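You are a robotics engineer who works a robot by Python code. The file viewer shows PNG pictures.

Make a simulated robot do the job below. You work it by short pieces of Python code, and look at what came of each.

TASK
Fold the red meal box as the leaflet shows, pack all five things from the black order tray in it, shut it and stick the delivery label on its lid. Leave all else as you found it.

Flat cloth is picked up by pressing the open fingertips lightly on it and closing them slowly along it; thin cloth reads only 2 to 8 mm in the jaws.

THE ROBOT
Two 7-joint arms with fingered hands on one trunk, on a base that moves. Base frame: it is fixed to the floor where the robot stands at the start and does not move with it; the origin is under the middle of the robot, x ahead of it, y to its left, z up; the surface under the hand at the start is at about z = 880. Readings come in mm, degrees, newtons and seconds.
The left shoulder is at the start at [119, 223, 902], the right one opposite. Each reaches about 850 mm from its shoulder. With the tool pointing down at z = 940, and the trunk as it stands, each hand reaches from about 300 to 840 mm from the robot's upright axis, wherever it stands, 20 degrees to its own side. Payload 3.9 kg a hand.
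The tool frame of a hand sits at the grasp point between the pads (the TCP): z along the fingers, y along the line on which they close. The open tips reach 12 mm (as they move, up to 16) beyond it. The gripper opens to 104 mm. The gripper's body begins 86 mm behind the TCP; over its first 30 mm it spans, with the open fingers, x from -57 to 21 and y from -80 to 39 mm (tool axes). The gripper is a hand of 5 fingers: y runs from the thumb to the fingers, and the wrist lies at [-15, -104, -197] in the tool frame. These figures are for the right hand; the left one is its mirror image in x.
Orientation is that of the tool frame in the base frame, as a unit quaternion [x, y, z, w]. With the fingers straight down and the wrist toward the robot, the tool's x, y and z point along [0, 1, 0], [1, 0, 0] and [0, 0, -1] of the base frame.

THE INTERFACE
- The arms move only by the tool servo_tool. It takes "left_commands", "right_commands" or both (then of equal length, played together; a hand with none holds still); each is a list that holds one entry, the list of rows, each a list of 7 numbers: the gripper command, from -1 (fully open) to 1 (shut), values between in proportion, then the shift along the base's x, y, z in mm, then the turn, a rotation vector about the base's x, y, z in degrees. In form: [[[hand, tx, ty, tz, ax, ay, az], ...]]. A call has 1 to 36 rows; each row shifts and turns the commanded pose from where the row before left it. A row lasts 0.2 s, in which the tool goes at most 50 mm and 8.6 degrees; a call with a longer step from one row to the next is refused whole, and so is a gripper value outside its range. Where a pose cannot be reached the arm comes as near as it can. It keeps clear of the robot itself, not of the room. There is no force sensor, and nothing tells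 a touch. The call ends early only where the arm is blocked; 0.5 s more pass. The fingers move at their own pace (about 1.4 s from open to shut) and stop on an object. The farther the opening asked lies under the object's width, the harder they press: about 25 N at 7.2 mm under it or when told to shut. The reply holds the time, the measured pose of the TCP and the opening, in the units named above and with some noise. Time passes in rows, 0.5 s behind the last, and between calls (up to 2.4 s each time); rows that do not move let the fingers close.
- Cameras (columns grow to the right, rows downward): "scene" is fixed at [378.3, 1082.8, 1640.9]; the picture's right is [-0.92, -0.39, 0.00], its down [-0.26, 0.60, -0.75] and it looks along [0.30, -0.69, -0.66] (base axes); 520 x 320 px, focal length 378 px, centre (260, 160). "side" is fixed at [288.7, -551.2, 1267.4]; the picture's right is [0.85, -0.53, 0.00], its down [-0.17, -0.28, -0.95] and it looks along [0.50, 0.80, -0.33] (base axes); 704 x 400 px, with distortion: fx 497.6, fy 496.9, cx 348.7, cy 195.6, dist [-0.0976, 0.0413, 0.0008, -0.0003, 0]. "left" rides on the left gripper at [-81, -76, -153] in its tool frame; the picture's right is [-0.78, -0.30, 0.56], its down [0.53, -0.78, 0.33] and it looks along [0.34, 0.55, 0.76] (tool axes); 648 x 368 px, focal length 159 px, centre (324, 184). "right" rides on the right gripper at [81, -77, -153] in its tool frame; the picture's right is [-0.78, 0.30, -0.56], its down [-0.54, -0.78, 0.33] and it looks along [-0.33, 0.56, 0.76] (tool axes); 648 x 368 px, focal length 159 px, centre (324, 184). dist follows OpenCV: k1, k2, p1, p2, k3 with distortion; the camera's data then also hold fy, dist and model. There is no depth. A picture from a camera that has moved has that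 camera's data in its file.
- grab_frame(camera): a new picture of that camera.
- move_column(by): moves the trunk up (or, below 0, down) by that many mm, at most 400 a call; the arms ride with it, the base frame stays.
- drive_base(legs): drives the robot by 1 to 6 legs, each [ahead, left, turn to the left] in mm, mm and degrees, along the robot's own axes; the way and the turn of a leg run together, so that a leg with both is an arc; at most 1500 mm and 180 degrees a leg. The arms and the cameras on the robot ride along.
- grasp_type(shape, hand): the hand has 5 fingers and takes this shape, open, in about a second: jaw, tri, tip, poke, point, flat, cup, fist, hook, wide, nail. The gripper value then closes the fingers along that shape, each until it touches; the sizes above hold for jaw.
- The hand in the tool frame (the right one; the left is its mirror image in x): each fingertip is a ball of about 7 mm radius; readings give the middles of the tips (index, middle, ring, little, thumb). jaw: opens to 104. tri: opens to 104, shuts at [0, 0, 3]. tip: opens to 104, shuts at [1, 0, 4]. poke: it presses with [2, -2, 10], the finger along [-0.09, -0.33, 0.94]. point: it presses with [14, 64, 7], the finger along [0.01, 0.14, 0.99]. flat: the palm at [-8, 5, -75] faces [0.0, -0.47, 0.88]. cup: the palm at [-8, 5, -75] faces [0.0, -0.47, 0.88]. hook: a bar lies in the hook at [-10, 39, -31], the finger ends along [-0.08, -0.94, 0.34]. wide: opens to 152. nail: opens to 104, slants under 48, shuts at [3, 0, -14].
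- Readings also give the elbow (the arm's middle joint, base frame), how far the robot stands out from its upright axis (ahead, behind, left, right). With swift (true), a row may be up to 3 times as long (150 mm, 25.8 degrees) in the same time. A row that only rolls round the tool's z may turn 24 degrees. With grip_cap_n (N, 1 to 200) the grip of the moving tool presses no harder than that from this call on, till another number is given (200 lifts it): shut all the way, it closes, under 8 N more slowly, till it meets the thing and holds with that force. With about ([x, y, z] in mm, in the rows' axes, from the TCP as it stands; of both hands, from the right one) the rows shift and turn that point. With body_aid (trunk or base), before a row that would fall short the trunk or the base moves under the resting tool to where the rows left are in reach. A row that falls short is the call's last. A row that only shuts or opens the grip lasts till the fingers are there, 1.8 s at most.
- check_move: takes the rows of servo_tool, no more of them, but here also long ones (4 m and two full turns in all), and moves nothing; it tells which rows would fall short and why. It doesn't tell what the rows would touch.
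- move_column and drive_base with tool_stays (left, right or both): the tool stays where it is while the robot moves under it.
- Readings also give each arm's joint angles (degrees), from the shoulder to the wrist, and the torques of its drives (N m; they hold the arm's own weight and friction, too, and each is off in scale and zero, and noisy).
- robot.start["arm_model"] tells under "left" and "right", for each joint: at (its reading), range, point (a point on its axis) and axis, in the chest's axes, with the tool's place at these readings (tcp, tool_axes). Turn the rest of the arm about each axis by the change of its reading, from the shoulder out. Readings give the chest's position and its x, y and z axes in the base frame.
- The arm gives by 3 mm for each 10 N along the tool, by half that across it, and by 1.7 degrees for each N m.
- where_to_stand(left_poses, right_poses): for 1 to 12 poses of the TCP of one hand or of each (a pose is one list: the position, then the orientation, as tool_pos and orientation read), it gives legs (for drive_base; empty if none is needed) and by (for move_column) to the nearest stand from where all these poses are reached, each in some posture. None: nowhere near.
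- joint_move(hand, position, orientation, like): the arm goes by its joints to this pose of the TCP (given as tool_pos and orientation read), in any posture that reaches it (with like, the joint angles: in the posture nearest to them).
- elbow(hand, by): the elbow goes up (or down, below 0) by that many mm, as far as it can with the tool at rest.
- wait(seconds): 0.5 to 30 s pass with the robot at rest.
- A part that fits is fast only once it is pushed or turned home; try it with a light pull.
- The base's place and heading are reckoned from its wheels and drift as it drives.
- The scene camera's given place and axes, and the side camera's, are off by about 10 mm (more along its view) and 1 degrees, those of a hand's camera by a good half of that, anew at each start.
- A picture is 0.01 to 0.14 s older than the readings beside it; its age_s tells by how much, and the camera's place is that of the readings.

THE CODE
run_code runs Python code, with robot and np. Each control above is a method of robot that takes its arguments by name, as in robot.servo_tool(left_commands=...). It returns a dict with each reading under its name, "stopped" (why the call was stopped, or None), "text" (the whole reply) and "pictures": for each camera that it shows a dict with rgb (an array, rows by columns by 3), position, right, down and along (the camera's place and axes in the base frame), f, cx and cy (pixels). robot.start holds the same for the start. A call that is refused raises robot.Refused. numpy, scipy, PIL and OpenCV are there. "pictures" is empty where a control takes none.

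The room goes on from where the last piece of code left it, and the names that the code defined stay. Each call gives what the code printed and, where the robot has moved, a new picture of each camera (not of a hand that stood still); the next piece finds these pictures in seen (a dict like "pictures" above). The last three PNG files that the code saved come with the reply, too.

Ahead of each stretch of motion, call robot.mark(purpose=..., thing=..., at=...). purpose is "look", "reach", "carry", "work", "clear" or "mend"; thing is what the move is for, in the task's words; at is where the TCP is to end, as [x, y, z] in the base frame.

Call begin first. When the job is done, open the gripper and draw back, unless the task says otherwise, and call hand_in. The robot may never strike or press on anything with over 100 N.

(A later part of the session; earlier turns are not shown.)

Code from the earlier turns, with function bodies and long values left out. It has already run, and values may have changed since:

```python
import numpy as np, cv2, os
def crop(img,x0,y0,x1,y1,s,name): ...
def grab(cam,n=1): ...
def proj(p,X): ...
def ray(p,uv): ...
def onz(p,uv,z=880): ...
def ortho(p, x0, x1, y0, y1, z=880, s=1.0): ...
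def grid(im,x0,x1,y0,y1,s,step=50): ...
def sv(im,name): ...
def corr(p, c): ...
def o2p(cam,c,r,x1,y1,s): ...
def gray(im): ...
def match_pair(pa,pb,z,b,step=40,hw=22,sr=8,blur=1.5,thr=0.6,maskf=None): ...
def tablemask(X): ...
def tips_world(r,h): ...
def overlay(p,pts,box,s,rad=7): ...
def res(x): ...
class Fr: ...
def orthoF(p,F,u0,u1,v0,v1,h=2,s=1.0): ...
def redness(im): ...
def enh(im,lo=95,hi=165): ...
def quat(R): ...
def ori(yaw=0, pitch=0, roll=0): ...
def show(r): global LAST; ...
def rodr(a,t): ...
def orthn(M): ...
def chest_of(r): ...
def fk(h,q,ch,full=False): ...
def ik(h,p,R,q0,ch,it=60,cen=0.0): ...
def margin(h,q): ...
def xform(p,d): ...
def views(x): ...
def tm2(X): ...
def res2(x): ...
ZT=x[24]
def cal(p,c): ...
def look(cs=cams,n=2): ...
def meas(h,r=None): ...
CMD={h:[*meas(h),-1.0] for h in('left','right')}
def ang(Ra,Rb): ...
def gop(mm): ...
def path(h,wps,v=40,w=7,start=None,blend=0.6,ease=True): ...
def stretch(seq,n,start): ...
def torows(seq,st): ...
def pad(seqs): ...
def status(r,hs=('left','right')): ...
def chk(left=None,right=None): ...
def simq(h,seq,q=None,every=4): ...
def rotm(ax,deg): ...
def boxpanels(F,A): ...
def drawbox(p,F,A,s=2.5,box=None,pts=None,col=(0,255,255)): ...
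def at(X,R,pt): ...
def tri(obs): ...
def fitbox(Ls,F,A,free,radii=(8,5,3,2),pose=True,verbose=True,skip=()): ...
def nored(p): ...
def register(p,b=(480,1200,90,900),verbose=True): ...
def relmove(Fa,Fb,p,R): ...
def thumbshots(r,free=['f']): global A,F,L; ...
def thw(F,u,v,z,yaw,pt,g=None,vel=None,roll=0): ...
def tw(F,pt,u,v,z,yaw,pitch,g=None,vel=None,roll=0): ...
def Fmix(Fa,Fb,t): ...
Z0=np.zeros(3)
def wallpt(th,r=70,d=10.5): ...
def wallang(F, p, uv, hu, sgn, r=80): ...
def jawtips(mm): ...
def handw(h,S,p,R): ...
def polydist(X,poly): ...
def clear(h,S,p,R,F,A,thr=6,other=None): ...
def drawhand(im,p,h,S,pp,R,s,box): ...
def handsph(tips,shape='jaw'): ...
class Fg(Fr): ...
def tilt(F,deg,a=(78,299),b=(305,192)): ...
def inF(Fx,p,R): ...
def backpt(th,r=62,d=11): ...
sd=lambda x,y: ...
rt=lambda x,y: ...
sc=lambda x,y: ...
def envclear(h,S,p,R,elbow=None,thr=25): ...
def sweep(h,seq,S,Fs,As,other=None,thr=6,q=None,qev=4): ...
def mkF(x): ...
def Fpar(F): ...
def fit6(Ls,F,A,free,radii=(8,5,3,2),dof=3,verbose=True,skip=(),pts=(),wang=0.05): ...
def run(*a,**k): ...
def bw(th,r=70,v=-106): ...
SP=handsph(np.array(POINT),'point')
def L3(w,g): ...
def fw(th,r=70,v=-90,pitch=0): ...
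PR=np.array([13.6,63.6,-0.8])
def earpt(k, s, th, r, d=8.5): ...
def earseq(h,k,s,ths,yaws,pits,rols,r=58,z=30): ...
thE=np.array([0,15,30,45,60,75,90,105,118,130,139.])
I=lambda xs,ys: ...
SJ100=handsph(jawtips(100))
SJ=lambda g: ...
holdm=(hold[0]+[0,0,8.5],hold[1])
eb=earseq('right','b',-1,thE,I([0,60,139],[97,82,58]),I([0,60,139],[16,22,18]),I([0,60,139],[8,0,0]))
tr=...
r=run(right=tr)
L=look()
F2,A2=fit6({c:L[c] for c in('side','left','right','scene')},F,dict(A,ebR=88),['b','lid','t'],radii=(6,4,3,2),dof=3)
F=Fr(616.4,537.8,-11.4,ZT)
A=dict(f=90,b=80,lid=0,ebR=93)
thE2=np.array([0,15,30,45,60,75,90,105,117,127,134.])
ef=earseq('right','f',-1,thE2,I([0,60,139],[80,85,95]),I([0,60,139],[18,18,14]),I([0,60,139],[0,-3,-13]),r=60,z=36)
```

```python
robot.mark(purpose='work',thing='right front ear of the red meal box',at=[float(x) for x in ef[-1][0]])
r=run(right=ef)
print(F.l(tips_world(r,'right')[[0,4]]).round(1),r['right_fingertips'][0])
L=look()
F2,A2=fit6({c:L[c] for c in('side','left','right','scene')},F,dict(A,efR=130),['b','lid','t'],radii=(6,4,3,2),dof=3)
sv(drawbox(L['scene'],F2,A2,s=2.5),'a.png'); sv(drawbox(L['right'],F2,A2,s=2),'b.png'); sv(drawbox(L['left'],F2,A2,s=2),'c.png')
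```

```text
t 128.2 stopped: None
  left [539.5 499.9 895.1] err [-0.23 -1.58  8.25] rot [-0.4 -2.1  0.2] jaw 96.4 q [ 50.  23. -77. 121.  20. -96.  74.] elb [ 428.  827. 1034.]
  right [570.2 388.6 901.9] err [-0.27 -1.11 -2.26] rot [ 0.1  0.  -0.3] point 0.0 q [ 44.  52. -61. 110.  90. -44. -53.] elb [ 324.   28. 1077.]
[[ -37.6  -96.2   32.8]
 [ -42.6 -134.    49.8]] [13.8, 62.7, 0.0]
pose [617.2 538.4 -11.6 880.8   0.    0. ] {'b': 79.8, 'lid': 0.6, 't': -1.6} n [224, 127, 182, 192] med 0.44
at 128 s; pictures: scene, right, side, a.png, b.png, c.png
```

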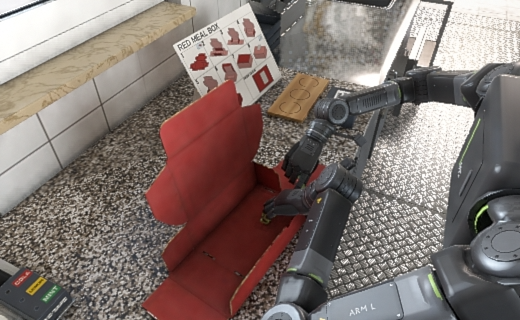

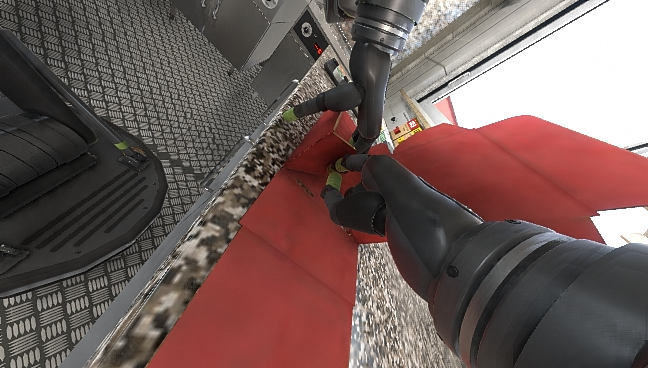

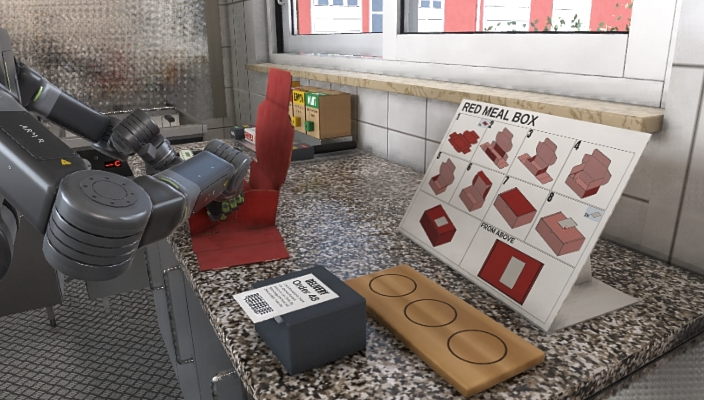

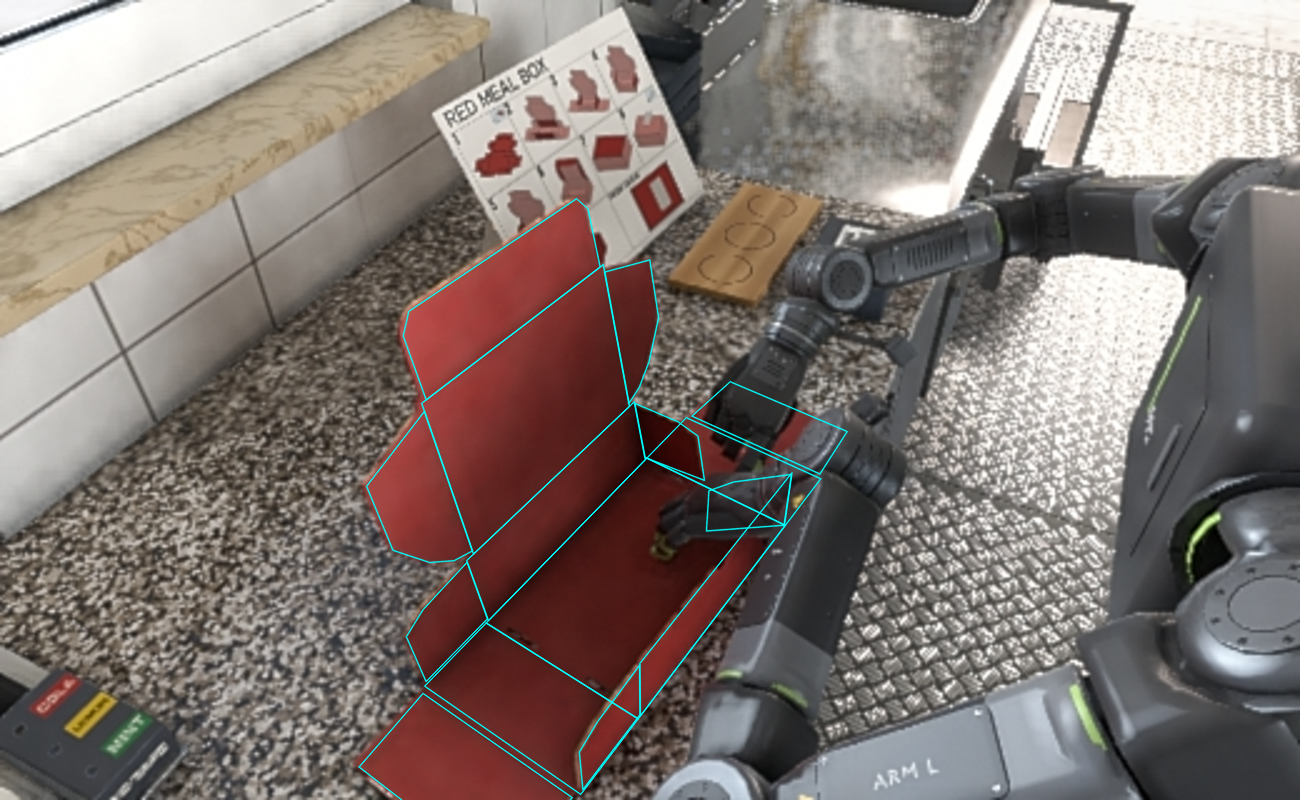

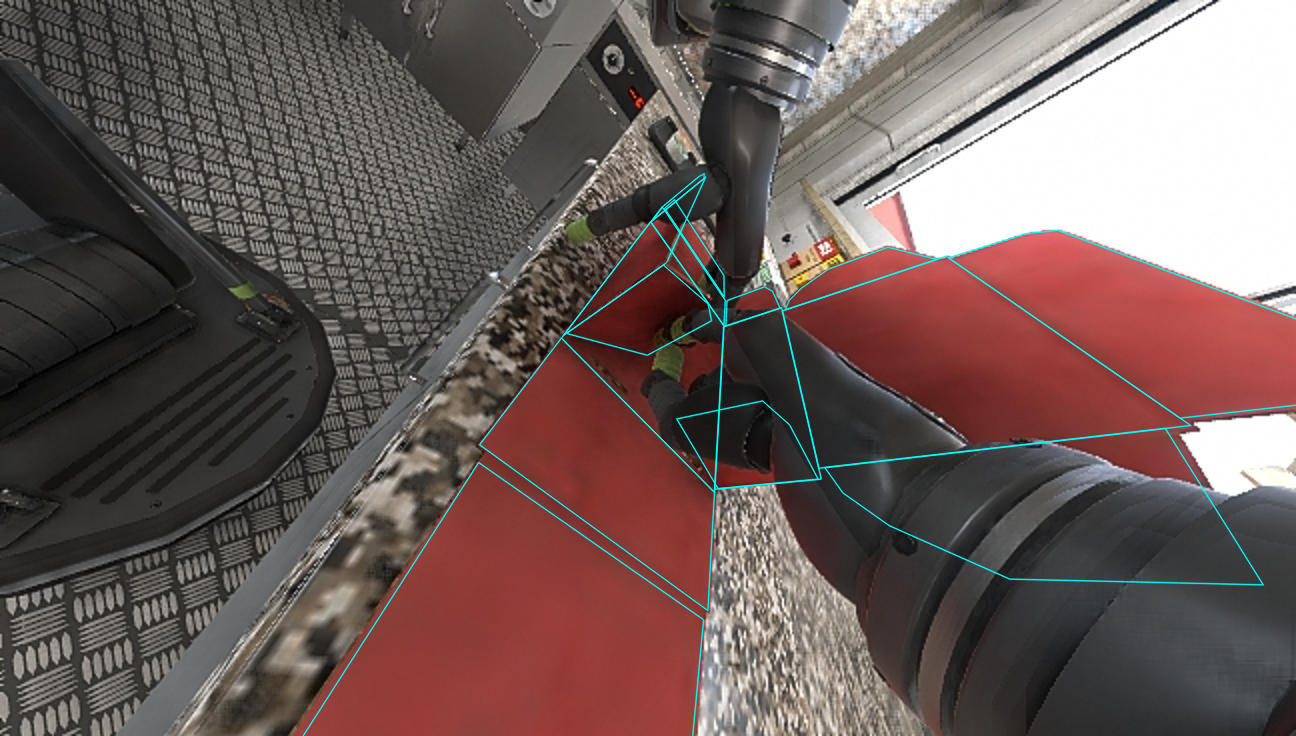

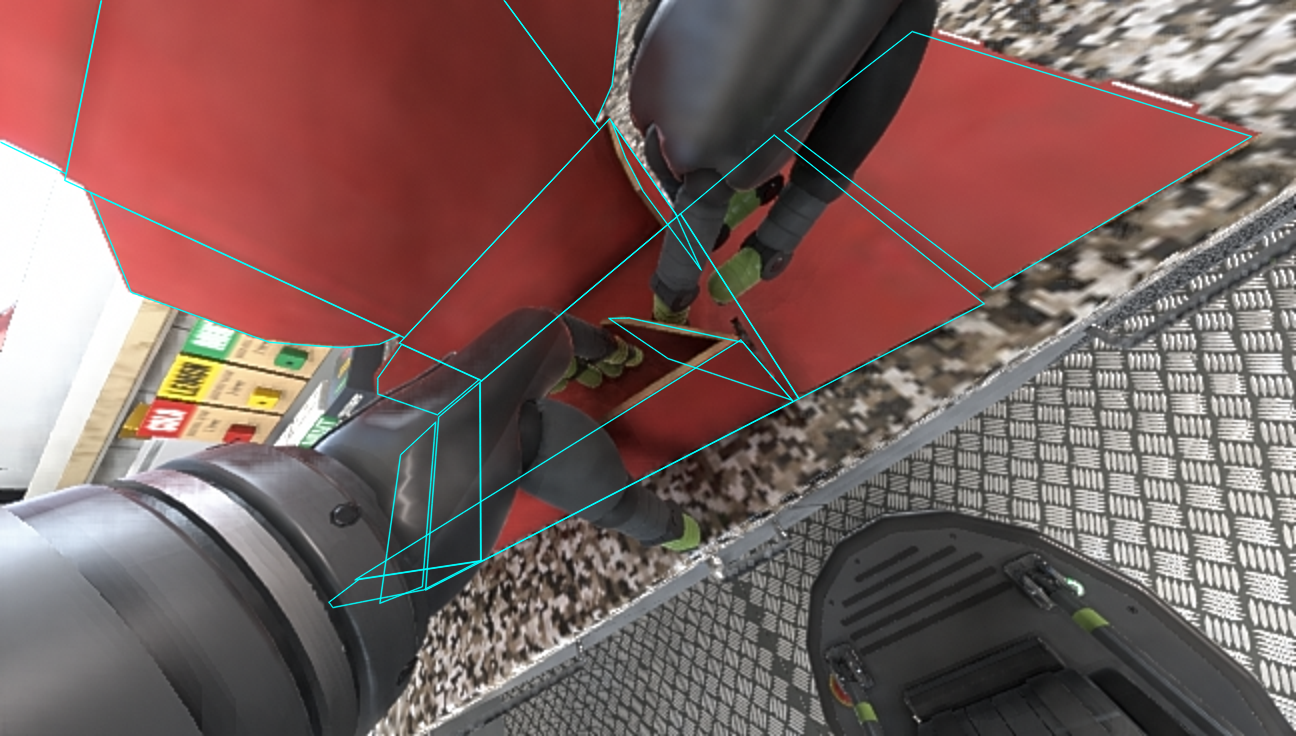

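```python
F=Fr(616.6,538.0,-11.5,ZT); A=dict(f=90,b=80,lid=0,ebR=93,efR=90)
G=Fr(616,535,25,ZT)
PL=PR*[-1,1,1]
# right: let the ear back, rise, go over the front wall
rw=[ef[8],ef[6],tw(F,PR,-38,-156,60,78,14,roll=-4),tw(F,PR,-36,-140,108,55,8),tw(F,Z0,-87,-45,112,8,0,roll=-8)]
rs_=path('right',rw,v=28,w=8,blend=0.5)
lw=[tw(F,Z0,-72,-48,60,0,-3),tw(F,Z0,-74,-30,112,-4,0),tw(F,Z0,-70,120,125,-25,5),tw(G,PL,50,275,75,-88,16,-1.0)]
ls=path('left',lw,v=42,w=8,blend=0.5)
ls=[list(CMD['left'])]*2+ls
n=max(len(ls),len(rs_)); print(len(ls),len(rs_))
gl=lambda s,i:s[min(i,len(s)-1)]
print('R'); qR=sweep('right',rs_,SP,F,A,other=lambda i:('left',SJ100,*gl(ls,i)[:2]),qev=3,thr=8)
print('L'); qL=sweep('left',ls,SJ100,F,A,qev=3,thr=8)
print(clear('right',SJ100,*rs_[-1][:2],F,A,15))
pin=tw(F,Z0,-87.5,-35,32,0,0,roll=-8)
seq=path('right',[pin],start=rs_[-1]); qR=sweep('right',seq,SJ100,F,A,q=qR,thr=4)
turn=[L3(tw(Fmix(F,G,t),Z0,-87.5,-35,32,0,0,roll=-8),1.) for t in np.linspace(0,1,9)[1:]]
qR=simq('right',turn,qR,every=2)
for t in np.linspace(0,1,5): print(clear('left',SP,*ls[-1][:2],Fmix(F,G,t),A,30))
```

```text
15 14
R
0 [571. 377. 903.] [ 41.  52. -56. 109.  91. -46. -53.]  idx-efR:-7 thumb-efR:2 
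1 [566. 352. 901.]   idx-efR:-8 
2 [552. 338. 912.]   idx-efR:8 
3 [537. 333. 929.] [ 32.  63. -47. 121.  82. -43. -28.]   
6 [518. 357. 977.] [ 38.  59. -48. 136.  54. -61.  22.]   
8 [519. 402. 983.] [ 49.  44. -60. 139.  37. -84.  47.]   
9 [520. 427. 985.] [ 56.  36. -67. 137.  33. -94.  59.]   
12 [522. 499. 992.] [  81.   13.  -90.  123.   46. -109.   98.]   
13 [522. 511. 993.] [  88.    9.  -95.  119.   52. -106.  106.]   
L
0 [540. 501. 887.] [ 50.  24. -76. 119.  22. -95.  74.]  idx-base:-7 mid-base:-6 ring-base:-7 thumb-f:-5 palm-f:3 mid-table:-8 
1 [540. 501. 887.]   idx-base:-7 mid-base:-6 ring-base:-7 thumb-f:-5 palm-f:3 mid-table:-8 
3 [537. 508. 945.] [ 60.  25. -76. 125.  32. -98.  76.]   
6 [553. 589. 999.] [ 70.  48. -76. 134.  45. -78.  61.]   
9 [565. 702. 995.] [ 59.  75. -66. 129.  67. -47.  19.]   
12 [541. 811. 957.] [ 41.  91. -62. 115. 126. -32. -59.]   
13 [533. 848. 944.]    thumb-tray:16
14 [530. 866. 938.] [ 39.  93. -65. 103. 149. -43. -91.]   thumb-tray:4

0 [523. 513. 980.] [  90.    7. -100.  118.   54. -103.  110.]   
3 [524. 521. 913.] [  81.    4. -104.  111.   47. -104.  115.]   
0 [525. 513. 913.] [  80.    7. -104.  113.   43. -102.  110.] 0.0 0.0 elb [ 492.  248. 1164.]
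2 [530. 499. 913.] [  77.   13. -101.  118.   37.  -99.   99.] 0.0 0.0 elb [ 483.  212. 1148.]
4 [537. 485. 913.] [ 73.  20. -97. 120.  32. -94.  86.] 0.0 0.0 elb [ 468.  176. 1129.]
6 [546. 472. 913.] [ 68.  26. -92. 122.  30. -87.  72.] 0.0 0.0 elb [ 448.  144. 1112.]
7 [551. 466. 913.] [ 66.  29. -89. 122.  30. -84.  65.] 0.0 0.0 elb [ 439.  131. 1106.]
at 128 s; pictures: none, as the robot has not moved
```

```python
rw=[ef[8],ef[6],tw(F,PR,-38,-156,60,78,14,roll=-4),tw(F,PR,-36,-140,108,55,8),tw(F,Z0,-87,-45,114,8,0,roll=10)]
rs_=path('right',rw,v=28,w=8,blend=0.5)
lw=[tw(F,Z0,-72,-48,60,0,-3),tw(F,Z0,-74,-30,112,-4,0),tw(F,Z0,-70,120,125,-22,4),tw(G,PL,50,262,112,-85,10,-1.0)]
ls=[list(CMD['left'])]*2+path('left',lw,v=42,w=8,blend=0.5)
print(len(ls),len(rs_))
print('R'); qR=sweep('right',rs_,SP,F,A,other=lambda i:('left',SJ100,*gl(ls,i)[:2]),qev=4,thr=8)
print('L'); qL=sweep('left',ls,SJ100,F,A,qev=4,thr=8)
print(clear('right',SJ100,*rs_[-1][:2],F,A,15))
pin=tw(F,Z0,-87.5,-35,32,0,0,roll=10)
seq=path('right',[pin],start=rs_[-1]); qR=sweep('right',seq,SJ100,F,A,q=qR,thr=4)
turn=[L3(tw(Fmix(F,G,t),Z0,-87.5,-35,32,0,0,roll=10),1.) for t in np.linspace(0,1,9)[1:]]
qR=simq('right',turn,qR,every=4)
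for t in np.linspace(0,1,5): print(clear('left',SP,*ls[-1][:2],Fmix(F,G,t),A,30))
holdR=tw(G,Z0,-70,15,14.5,0,-3); qR=simq('right',[L3(holdR,0)],qR)
def earseq(h,k,s,ths,yaws,pits,rols,r=58,z=30,Fx=None):
    P=PR*[1 if h=='right' else -1,1,1]; out=[]
    for t,y,p,ro in zip(ths,yaws,pits,rols):
        u,v=earpt(k,s,t,r); out.append(L3(tw(Fx or F,P,u,v,z,-s*y,p,roll=-s*ro),-1.0))
    return out
ebL=earseq('left','b',1,thE2,I([0,60,139],[97,82,60]),I([0,60,139],[16,20,18]),I([0,60,139],[8,0,0]),r=60,z=22,Fx=G)
preL=path('left',[tw(G,PL,105,240,60,-94,14,roll=-5),tw(G,PL,112,200,26,-97,16,roll=-8)],start=ls[-1],v=30)
oR=('right',SJ100,*holdR[:2])
print('pre'); qL=sweep('left',preL,SP,G,A,q=qL,thr=8)
print('eb'); qL=sweep('left',ebL,SP,G,lambda i:dict(A,ebL=thE2[i]),q=qL,thr=8,other=oR)
trL=path('left',[ebL[8],ebL[6],tw(G,PL,0,175,30,-72,20),tw(G,PL,-60,226,32,-78,18),tw(G,PL,-100,230,32,-80,18),tw(G,PL,-106,194,32,-80,18)],v=28,blend=0.4,start=ebL[-1])
print('tr'); qL=sweep('left',trL,SP,G,dict(A,ebL=90),q=qL,thr=6,other=oR)
efL=earseq('left','f',1,thE2,I([0,60,139],[80,85,95]),I([0,60,139],[18,18,14]),I([0,60,139],[0,-3,-13]),r=60,z=34,Fx=G)
print('ef'); qL=sweep('left',efL,SP,G,lambda i:dict(A,ebL=90,efL=thE2[i]),q=qL,thr=8,other=oR)
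```

```text
14 14
R
0 [571. 377. 903.] [ 41.  52. -56. 109.  91. -46. -53.]  idx-efR:-7 thumb-efR:2 
1 [566. 352. 901.]   idx-efR:-8 
2 [552. 338. 912.]   idx-efR:7 
4 [530. 339. 945.] [ 33.  64. -47. 127.  71. -46. -10.]   
8 [519. 401. 984.] [ 45.  48. -55. 139.  40. -77.  46.]   
12 [522. 499. 994.] [  64.   22.  -76.  130.   33. -103.   92.]   
13 [522. 511. 995.] [  68.   19.  -79.  128.   36. -104.  100.]   
L
0 [540. 501. 887.] [ 50.  24. -76. 119.  22. -95.  74.]  idx-base:-7 mid-base:-6 ring-base:-7 thumb-f:-5 palm-f:3 mid-table:-8 
1 [540. 501. 887.]   idx-base:-7 mid-base:-6 ring-base:-7 thumb-f:-5 palm-f:3 mid-table:-8 
4 [539. 523. 983.] [ 67.  30. -77. 129.  38. -96.  76.]   
8 [ 569.  676. 1004.] [ 64.  68. -68. 131.  59. -59.  34.]   
12 [535. 835. 984.] [ 47.  94. -62. 114. 125. -41. -56.]   
13 [531. 855. 981.] [ 47.  95. -63. 110. 132. -44. -67.]   

0 [523. 513. 981.] [  69.   19.  -83.  127.   35. -102.  103.]   
3 [524. 521. 913.] [  57.   16.  -85.  121.   21. -103.  105.]   
0 [525. 513. 913.] [  55.   19.  -83.  123.   20. -100.   98.] 0.1 0.0 elb [ 429.  180. 1049.]
4 [537. 485. 913.] [ 52.  30. -75. 124.  26. -83.  75.] 0.0 0.0 elb [ 398.  122. 1048.]
7 [551. 466. 913.] [ 52.  36. -72. 121.  37. -70.  56.] 0.0 0.0 elb [ 385.   92. 1061.]





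0 [546. 519. 895.] [ 55.  21. -79. 115.  30. -83.  59.] 0.0 0.0 elb [ 426.  169. 1051.]
pre
0 [542. 855. 972.] [ 45.  92. -62. 106. 133. -47. -69.]   
4 [618. 834. 896.] [ 32.  59. -33.  75. 117. -73. -73.]  idx-ebL:8 
5 [625. 825. 887.] [ 31.  55. -29.  72. 113. -76. -73.]   
eb
0 [614. 809. 883.] [ 27.  54. -25.  77. 110. -75. -70.]  idx-ebL:-4 thumb-ebL:5 
1 [596. 802. 882.]   idx-ebL:-4 
2 [581. 791. 882.]   idx-ebL:-3 
3 [568. 777. 881.]   idx-ebL:-3 
4 [560. 761. 880.] [ -7.  54.  -3. 108.  96. -50. -54.]  idx-ebL:-2 
5 [554. 743. 881.]   idx-ebL:-1 
6 [553. 726. 881.]   idx-ebL:-1 
7 [555. 709. 882.]   idx-ebL:0 
8 [560. 697. 882.] [ -5.  52. -14. 123.  54. -40.  -8.]  idx-ebL:1 
9 [565. 688. 882.]   idx-ebL:1 
10 [569. 682. 882.] [ -2.  48. -18. 125.  40. -44.   5.]  idx-ebL:2 
tr
0 [564. 691. 882.] [ -2.  54. -20. 124.  47. -38.   2.]  idx-ebL:-8 thumb-ebL:-6 
1 [556. 714. 881.]   idx-ebL:-8 
4 [489. 754. 890.] [  5.  90. -47. 126. 133.  -2. -73.] SHORT 2  
5 [462. 763. 891.] [  59.   95. -104.  128.  162.   -6. -105.]   
6 [436. 768. 892.] [  60.   99. -107.  130.  162.   -9. -109.]   
7 [411. 759. 892.] [  63.  101. -113.  133.  162.   -8. -112.]   
8 [411. 737. 892.] [  71.   98. -121.  135.  136.   -4.  -87.]   
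9 [415. 723. 892.] [ 49.  95. -99. 136. 113.   1. -62.]   
ef
0 [426. 724. 894.] [ 37.  94. -86. 135. 101.   0. -48.]  idx-efL:0 
1 [441. 731. 895.]   idx-efL:0 
2 [459. 735. 895.]   idx-efL:0 
3 [476. 734. 895.]   idx-efL:-0 
4 [492. 730. 895.] [ 33.  87. -70. 125. 116. -12. -62.]  idx-efL:-0 
5 [508. 722. 896.]   idx-efL:-0 
6 [520. 711. 898.]   idx-efL:-0 
7 [529. 697. 899.]   idx-efL:-1 
8 [534. 685. 900.] [ 29.  73. -55. 123.  81. -26. -35.]  idx-efL:-1 
9 [536. 675. 901.]   idx-efL:-1 
10 [537. 668. 902.] [ 27.  70. -52. 124.  74. -30. -32.]  idx-efL:-1
at 128 s; pictures: none, as the robot has not moved
```

```python
robot.mark(purpose='reach',thing='front wall and left ears of the red meal box',at=[float(x) for x in rs_[-1][0]])
r=run(left=ls,right=rs_)
r=robot.grasp_type(shape='jaw',hand='right'); LAST=r; CMD['right'][2]=-1.0
r=robot.grasp_type(shape='point',hand='left'); LAST=r; CMD['left'][2]=-1.0
L=look()
F2,A2=fit6({c:L[c] for c in('side','left','right','scene')},F,A,['b','lid','t'],radii=(6,4,3,2),dof=3)
sv(drawbox(L['scene'],F2,A2,s=2.5),'a.png'); sv(drawbox(L['right'],F2,A2,s=2),'b.png'); sv(drawbox(L['left'],F2,A2,s=2),'c.png')
```

```text
t 132.2 stopped: None
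  left [529.8 855.3 981.9] err [-1.32  0.79  0.88] rot [-0.  -0.2 -0.1] jaw 103.7 q [ 42.  96. -58. 112. 133. -43. -67.] elb [ 197. 1057. 1251.]
  right [521.  511.4 993.9] err [-1.37  0.15 -0.95] rot [-0.1  0.2 -0.1] point 0.0 q [  50.   14.  -64.  130.   22. -114.   82.] elb [ 424.  209. 1024.]
pose [617.1 539.1 -11.7 880.8   0.    0. ] {'b': 79.5, 'lid': 0.8, 't': -1.2} n [227, 231, 158, 218] med 0.4
at 135 s; pictures: scene, right, left, side, a.png, b.png, c.png
```

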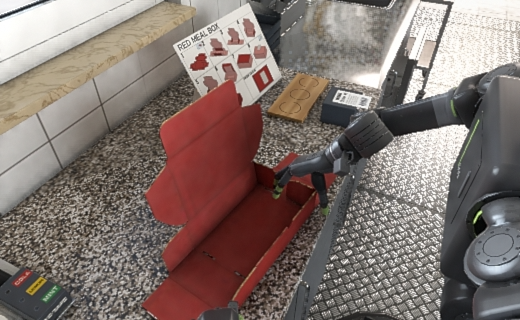

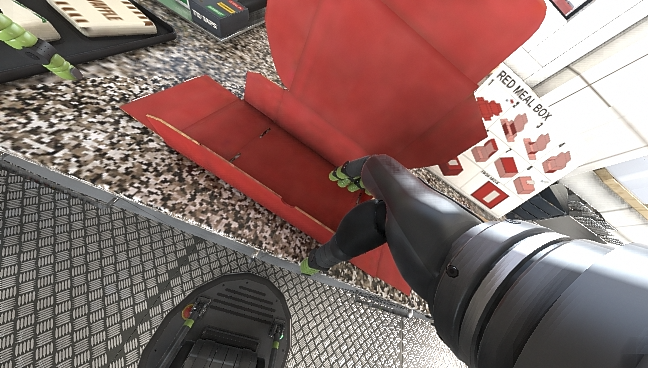

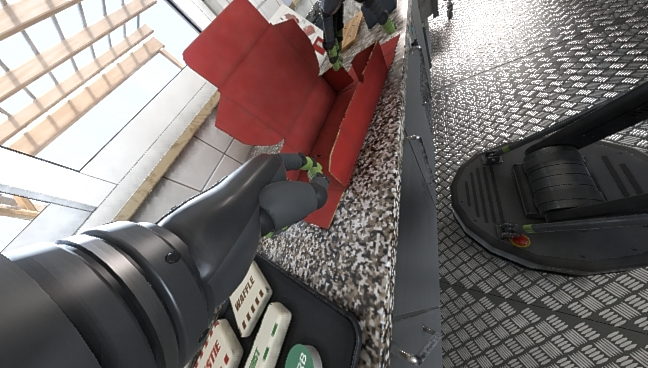

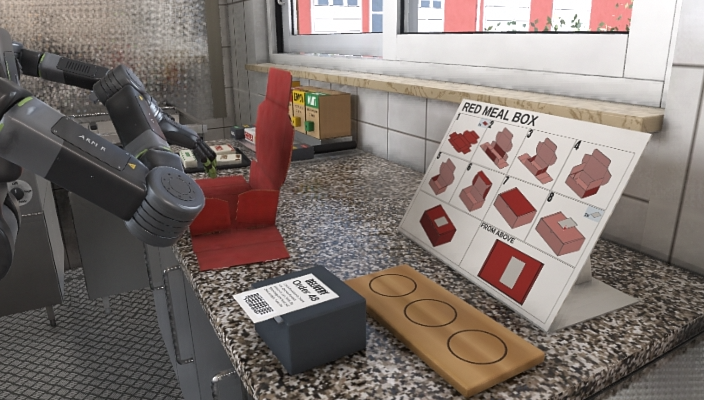

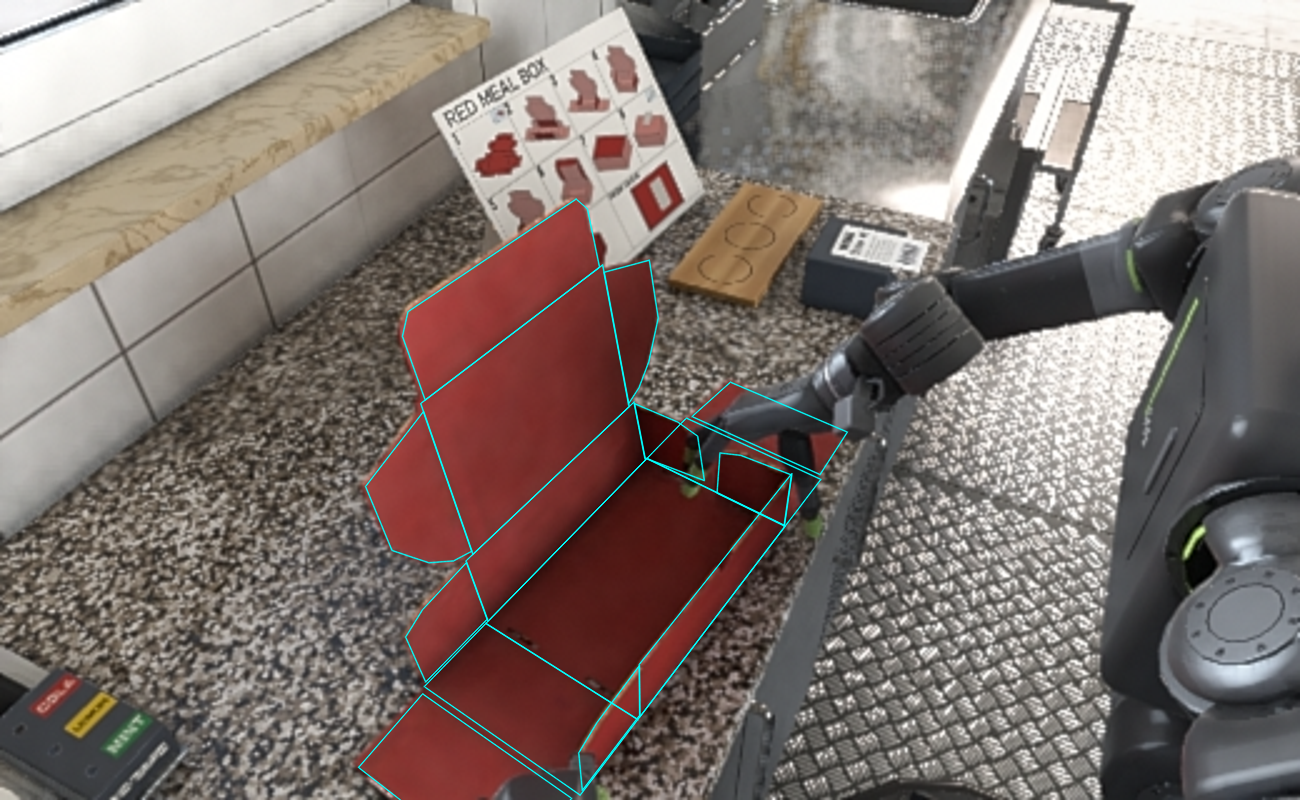

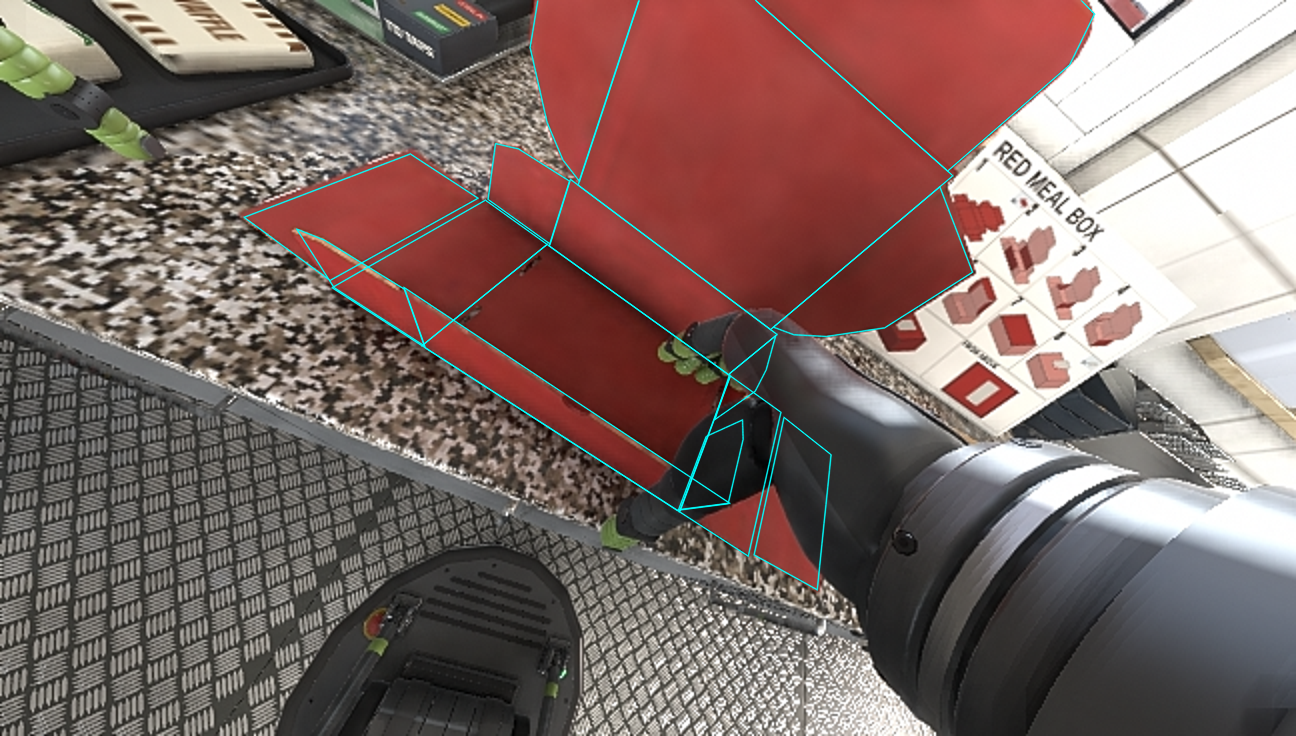

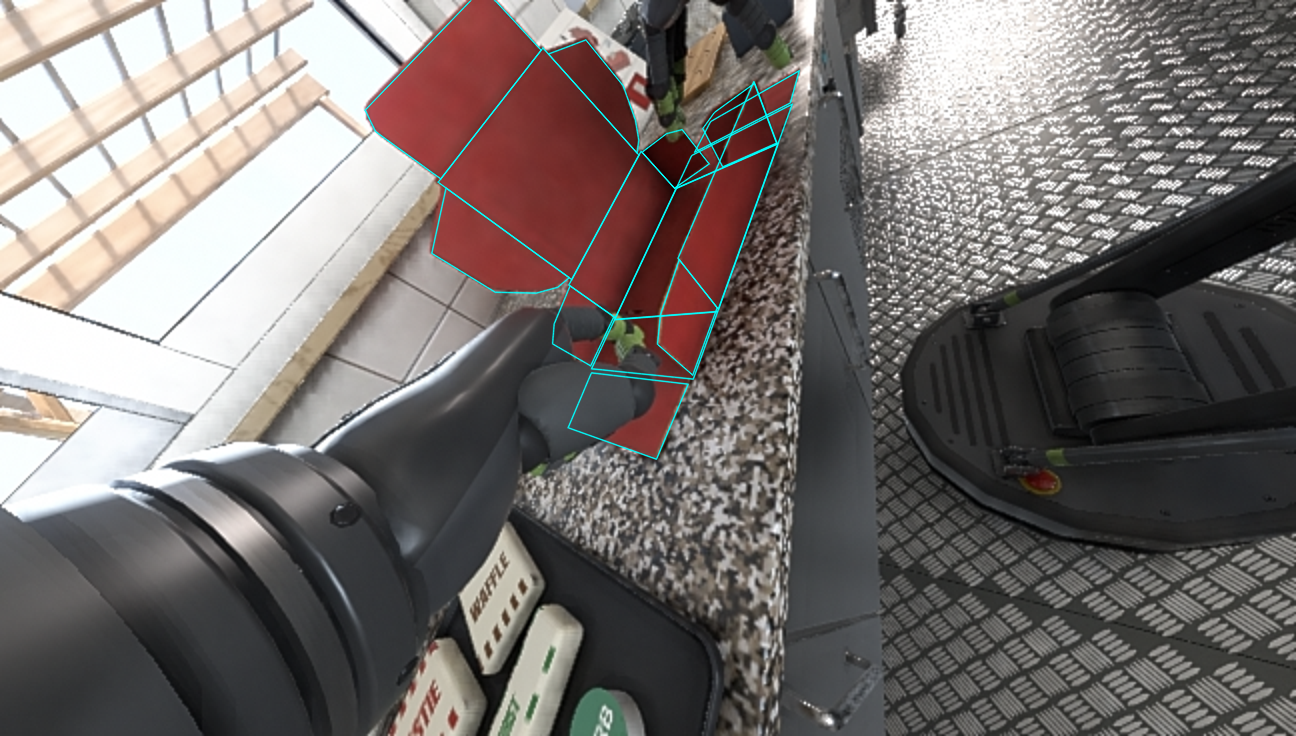

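```python
T1=L
F=Fr(616.9,538.6,-11.6,ZT)
pin=tw(F,Z0,-87,-45,32,0,0,gop(40),roll=12)
dn=path('right',[pin],v=26); dn+=[L3(pin,1.0)]
G=Fr(616,530,25,ZT)
tt=[0.05,0.17,0.33,0.5,0.67,0.83,0.95,1]
turn=[L3(tw(Fmix(F,G,t),Z0,-87,-45,33,0,0,roll=12),1.) for t in tt]
chk(right=dn+turn)
sweep('right',dn,SJ,F,A,thr=4)
print(G.w([-87,133,0]),G.w([-78,299,0]),G.w([78,-299,0]))
```

```text
14 rows: every row is in reach
right fingertips at the last pose, as now bent (base frame): [[605.0, 483.0, 911.0], [613.0, 468.0, 907.0], [621.0, 454.0, 906.0], [626.0, 435.0, 922.0], [502.0, 428.0, 911.0]]
0 [522. 511. 985.] [  54.   17.  -69.  129.   25. -110.   88.]   
4 [523. 512. 913.] [  46.   18.  -76.  124.   13. -104.   95.]   
5 [523. 512. 913.] [  44.   18.  -74.  124.   11. -105.   93.]  idx-f:-2 mid-f:-2 ring-f:-1 lit-f:1 thumb-f:-3 
[480.94 613.77 880.85] [418.95 768.02 880.85] [813.05 291.98 880.85]
at 135 s; pictures: scene, side
```

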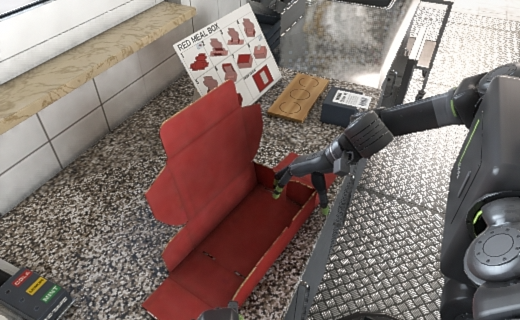

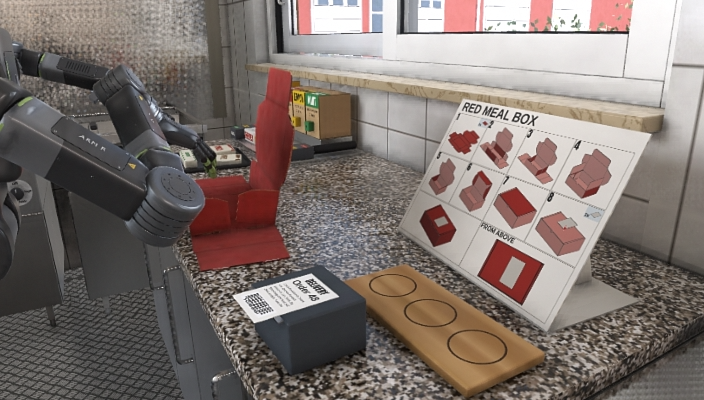

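```python
zz=[34,36,36,36,36,36,35,33.5]
turn=[L3(tw(Fmix(F,G,t),Z0,-87,-45,z,0,0,roll=12),1.) for t,z in zip(tt,zz)]
robot.mark(purpose='work',thing='red meal box',at=[float(x) for x in turn[-1][0]])
r=run(right=dn+turn)
L=look()
F2,A2=fit6({c:L[c] for c in('side','left','right','scene')},G,A,['b','lid','t'],radii=(10,6,4,3,2),dof=3)
sv(drawbox(L['scene'],F2,A2,s=2.5),'a.png'); sv(drawbox(L['right'],F2,A2,s=2),'b.png'); sv(drawbox(L['left'],F2,A2,s=2),'c.png')
```

```text
t 139.8 stopped: None
  left [530.2 855.3 981.9] err [-0.92  0.79  0.88] rot [-0.  -0.2 -0.1] point 96.0 q [ 41.  96. -58. 111. 133. -43. -67.] elb [ 197. 1057. 1251.]
  right [555.4 452.8 913.8] err [-0.77  0.35 -0.55] rot [ 0.1 -0.1 -0.1] jaw 0.1 q [ 48.  39. -66. 122.  40. -68.  52.] elb [ 370.   81. 1053.]
pose [633.6 509.6   7.9 880.8   0.    0. ] {'b': 79.5, 'lid': -0.9, 't': 2.0} n [223, 180, 90, 236] med 0.43
at 140 s; pictures: scene, right, left, side, a.png, b.png, c.png
```

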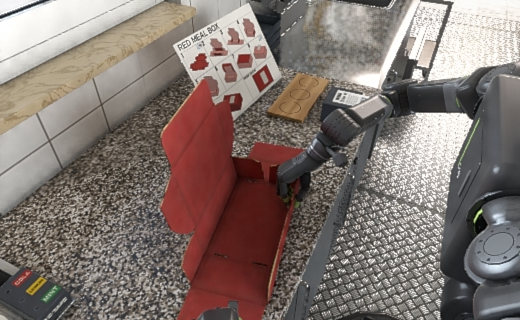

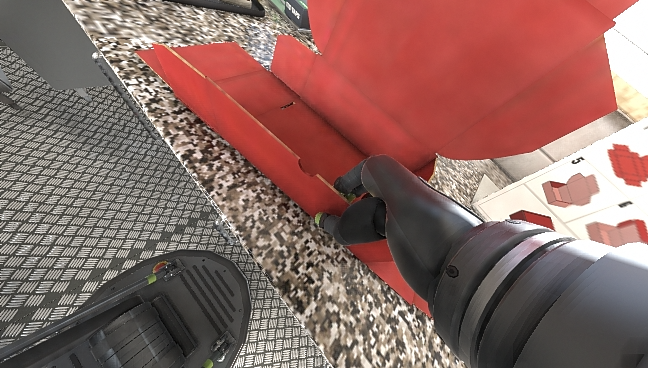

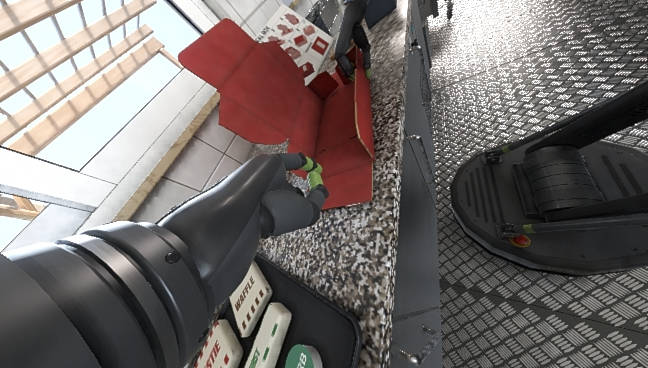

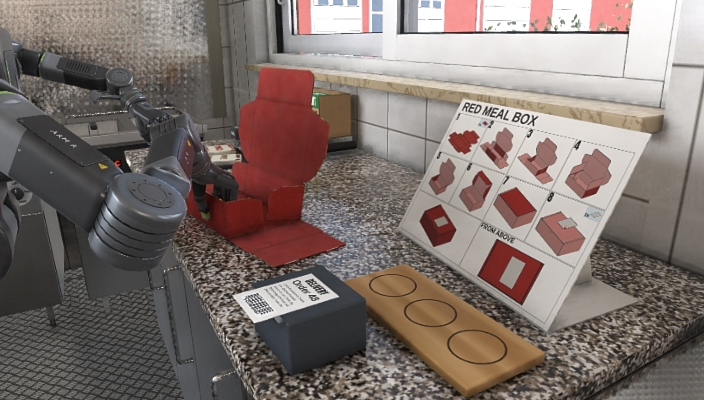

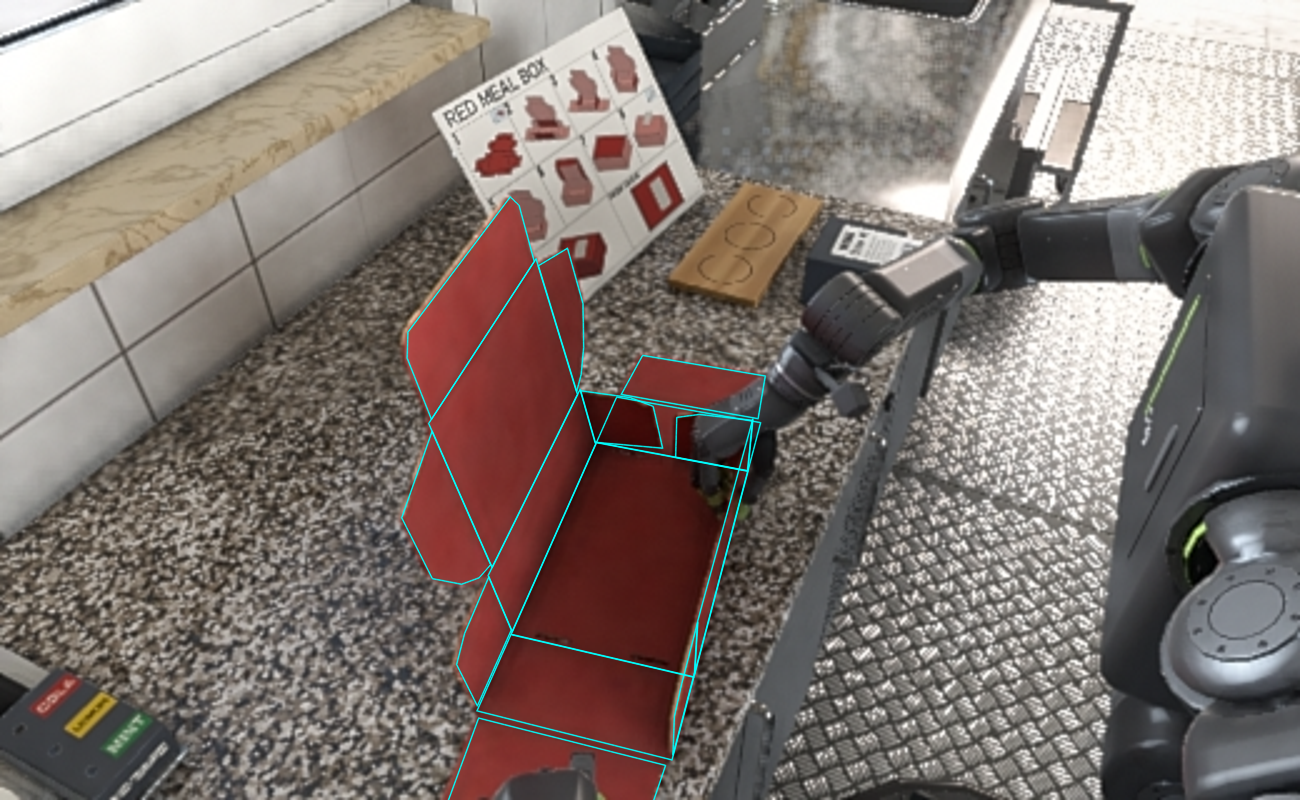

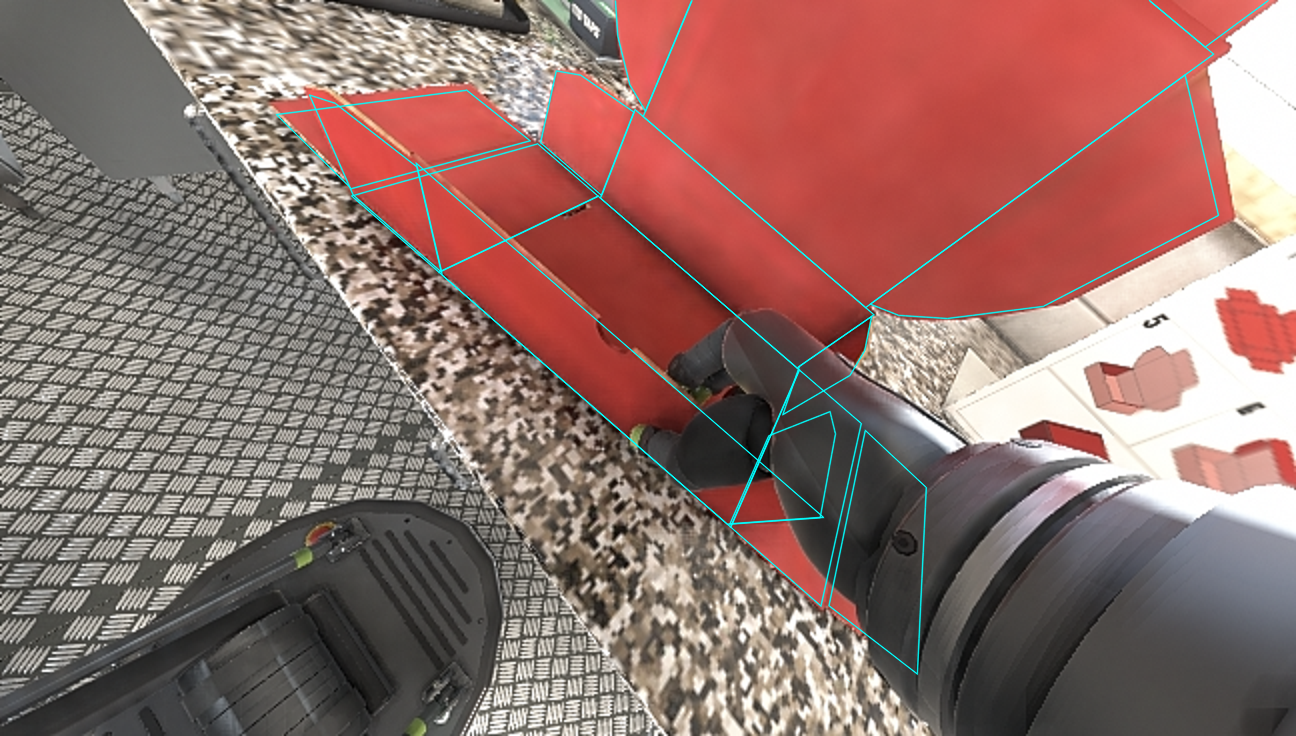

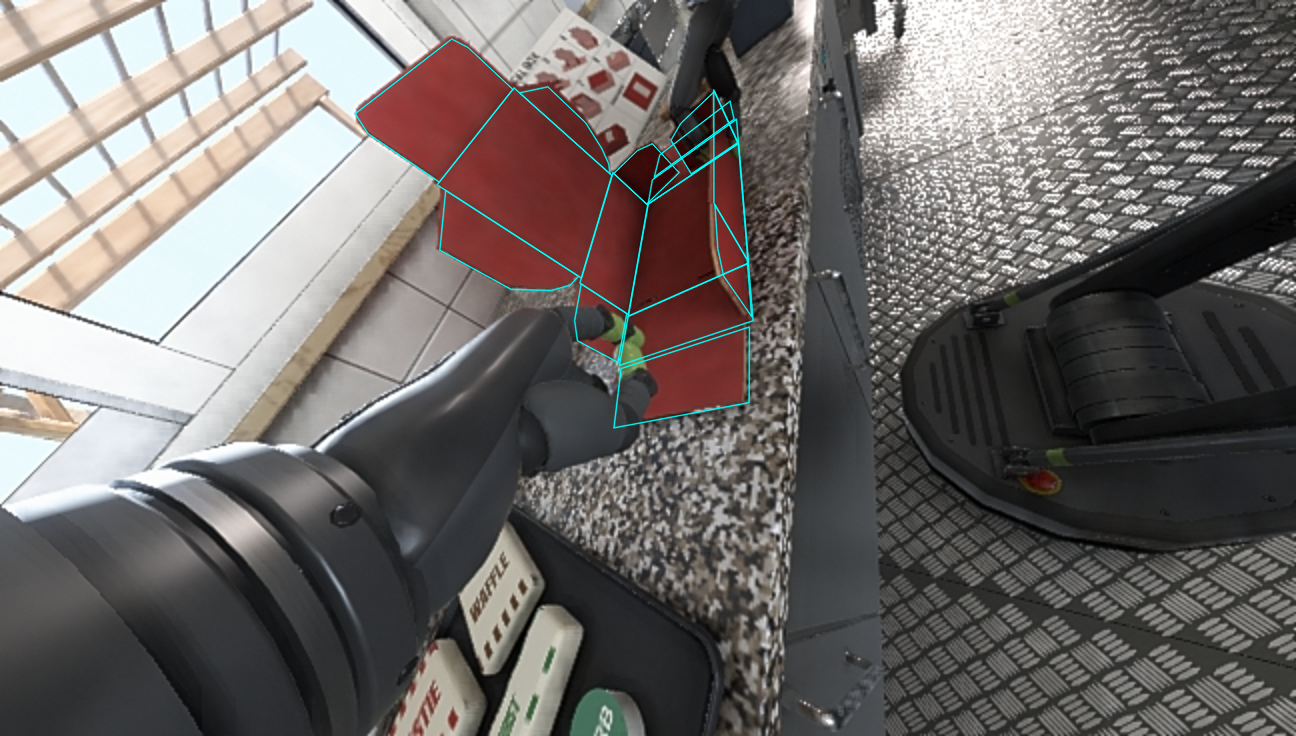

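```python
G=Fr(615,510,25,ZT)
tgt=tw(G,Z0,-85.5,-45.5,35,18,0,1.0,roll=12)
mid=(0.5*(tgt[0]+CMD['right'][0])+[2,0,1.5],None,None)
seq=path('right',[tgt],w=4.5)
simq('right',seq,every=2)
robot.mark(purpose='work',thing='red meal box',at=[float(x) for x in tgt[0]])
r=run(right=seq)
L=look()
F2,A2=fit6({c:L[c] for c in('side','left','right','scene')},G,A,['b','lid','t'],radii=(10,6,4,3,2),dof=6)
sv(drawbox(L['scene'],F2,A2,s=2.5),'a.png'); sv(drawbox(L['right'],F2,A2,s=2),'b.png'); sv(drawbox(L['left'],F2,A2,s=2),'c.png')
print(np.round(r['right_fingertips'],0))
```

```text
0 [556. 450. 915.] [ 48.  40. -66. 121.  42. -66.  48.] 0.0 0.0 elb [ 367.   79. 1059.]
2 [557. 440. 915.] [ 50.  42. -66. 118.  52. -61.  35.] 0.0 0.0 elb [ 365.   67. 1071.]
4 [557. 433. 916.] [ 51.  44. -66. 116.  60. -59.  24.] 0.0 0.0 elb [ 363.   62. 1076.]
t 141.3 stopped: None
  left [530.3 855.5 981.8] err [-0.82  0.99  0.78] rot [-0.  -0.2 -0.1] point 96.0 q [ 41.  96. -58. 111. 133. -43. -67.] elb [ 197. 1057. 1251.]
  right [556.1 432.2 916.3] err [-0.64 -0.43  0.45] rot [ 0.1 -0.2  0. ] jaw 0.1 q [ 52.  45. -67. 117.  60. -57.  25.] elb [ 364.   58. 1082.]
pose [609.6 512.2  26.5 883.6   0.9   0.1] {'b': 79.4, 'lid': -0.4, 't': 1.1} n [193, 217, 127, 191] med 0.42
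[[  5.   6.   4.]
 [-10.   2.   3.]
 [-26.  -2.  -1.]
 [-43.   2. -12.]
 [  2.  -7.   2.]]
at 141 s; pictures: scene, right, side, a.png, b.png, c.png
```

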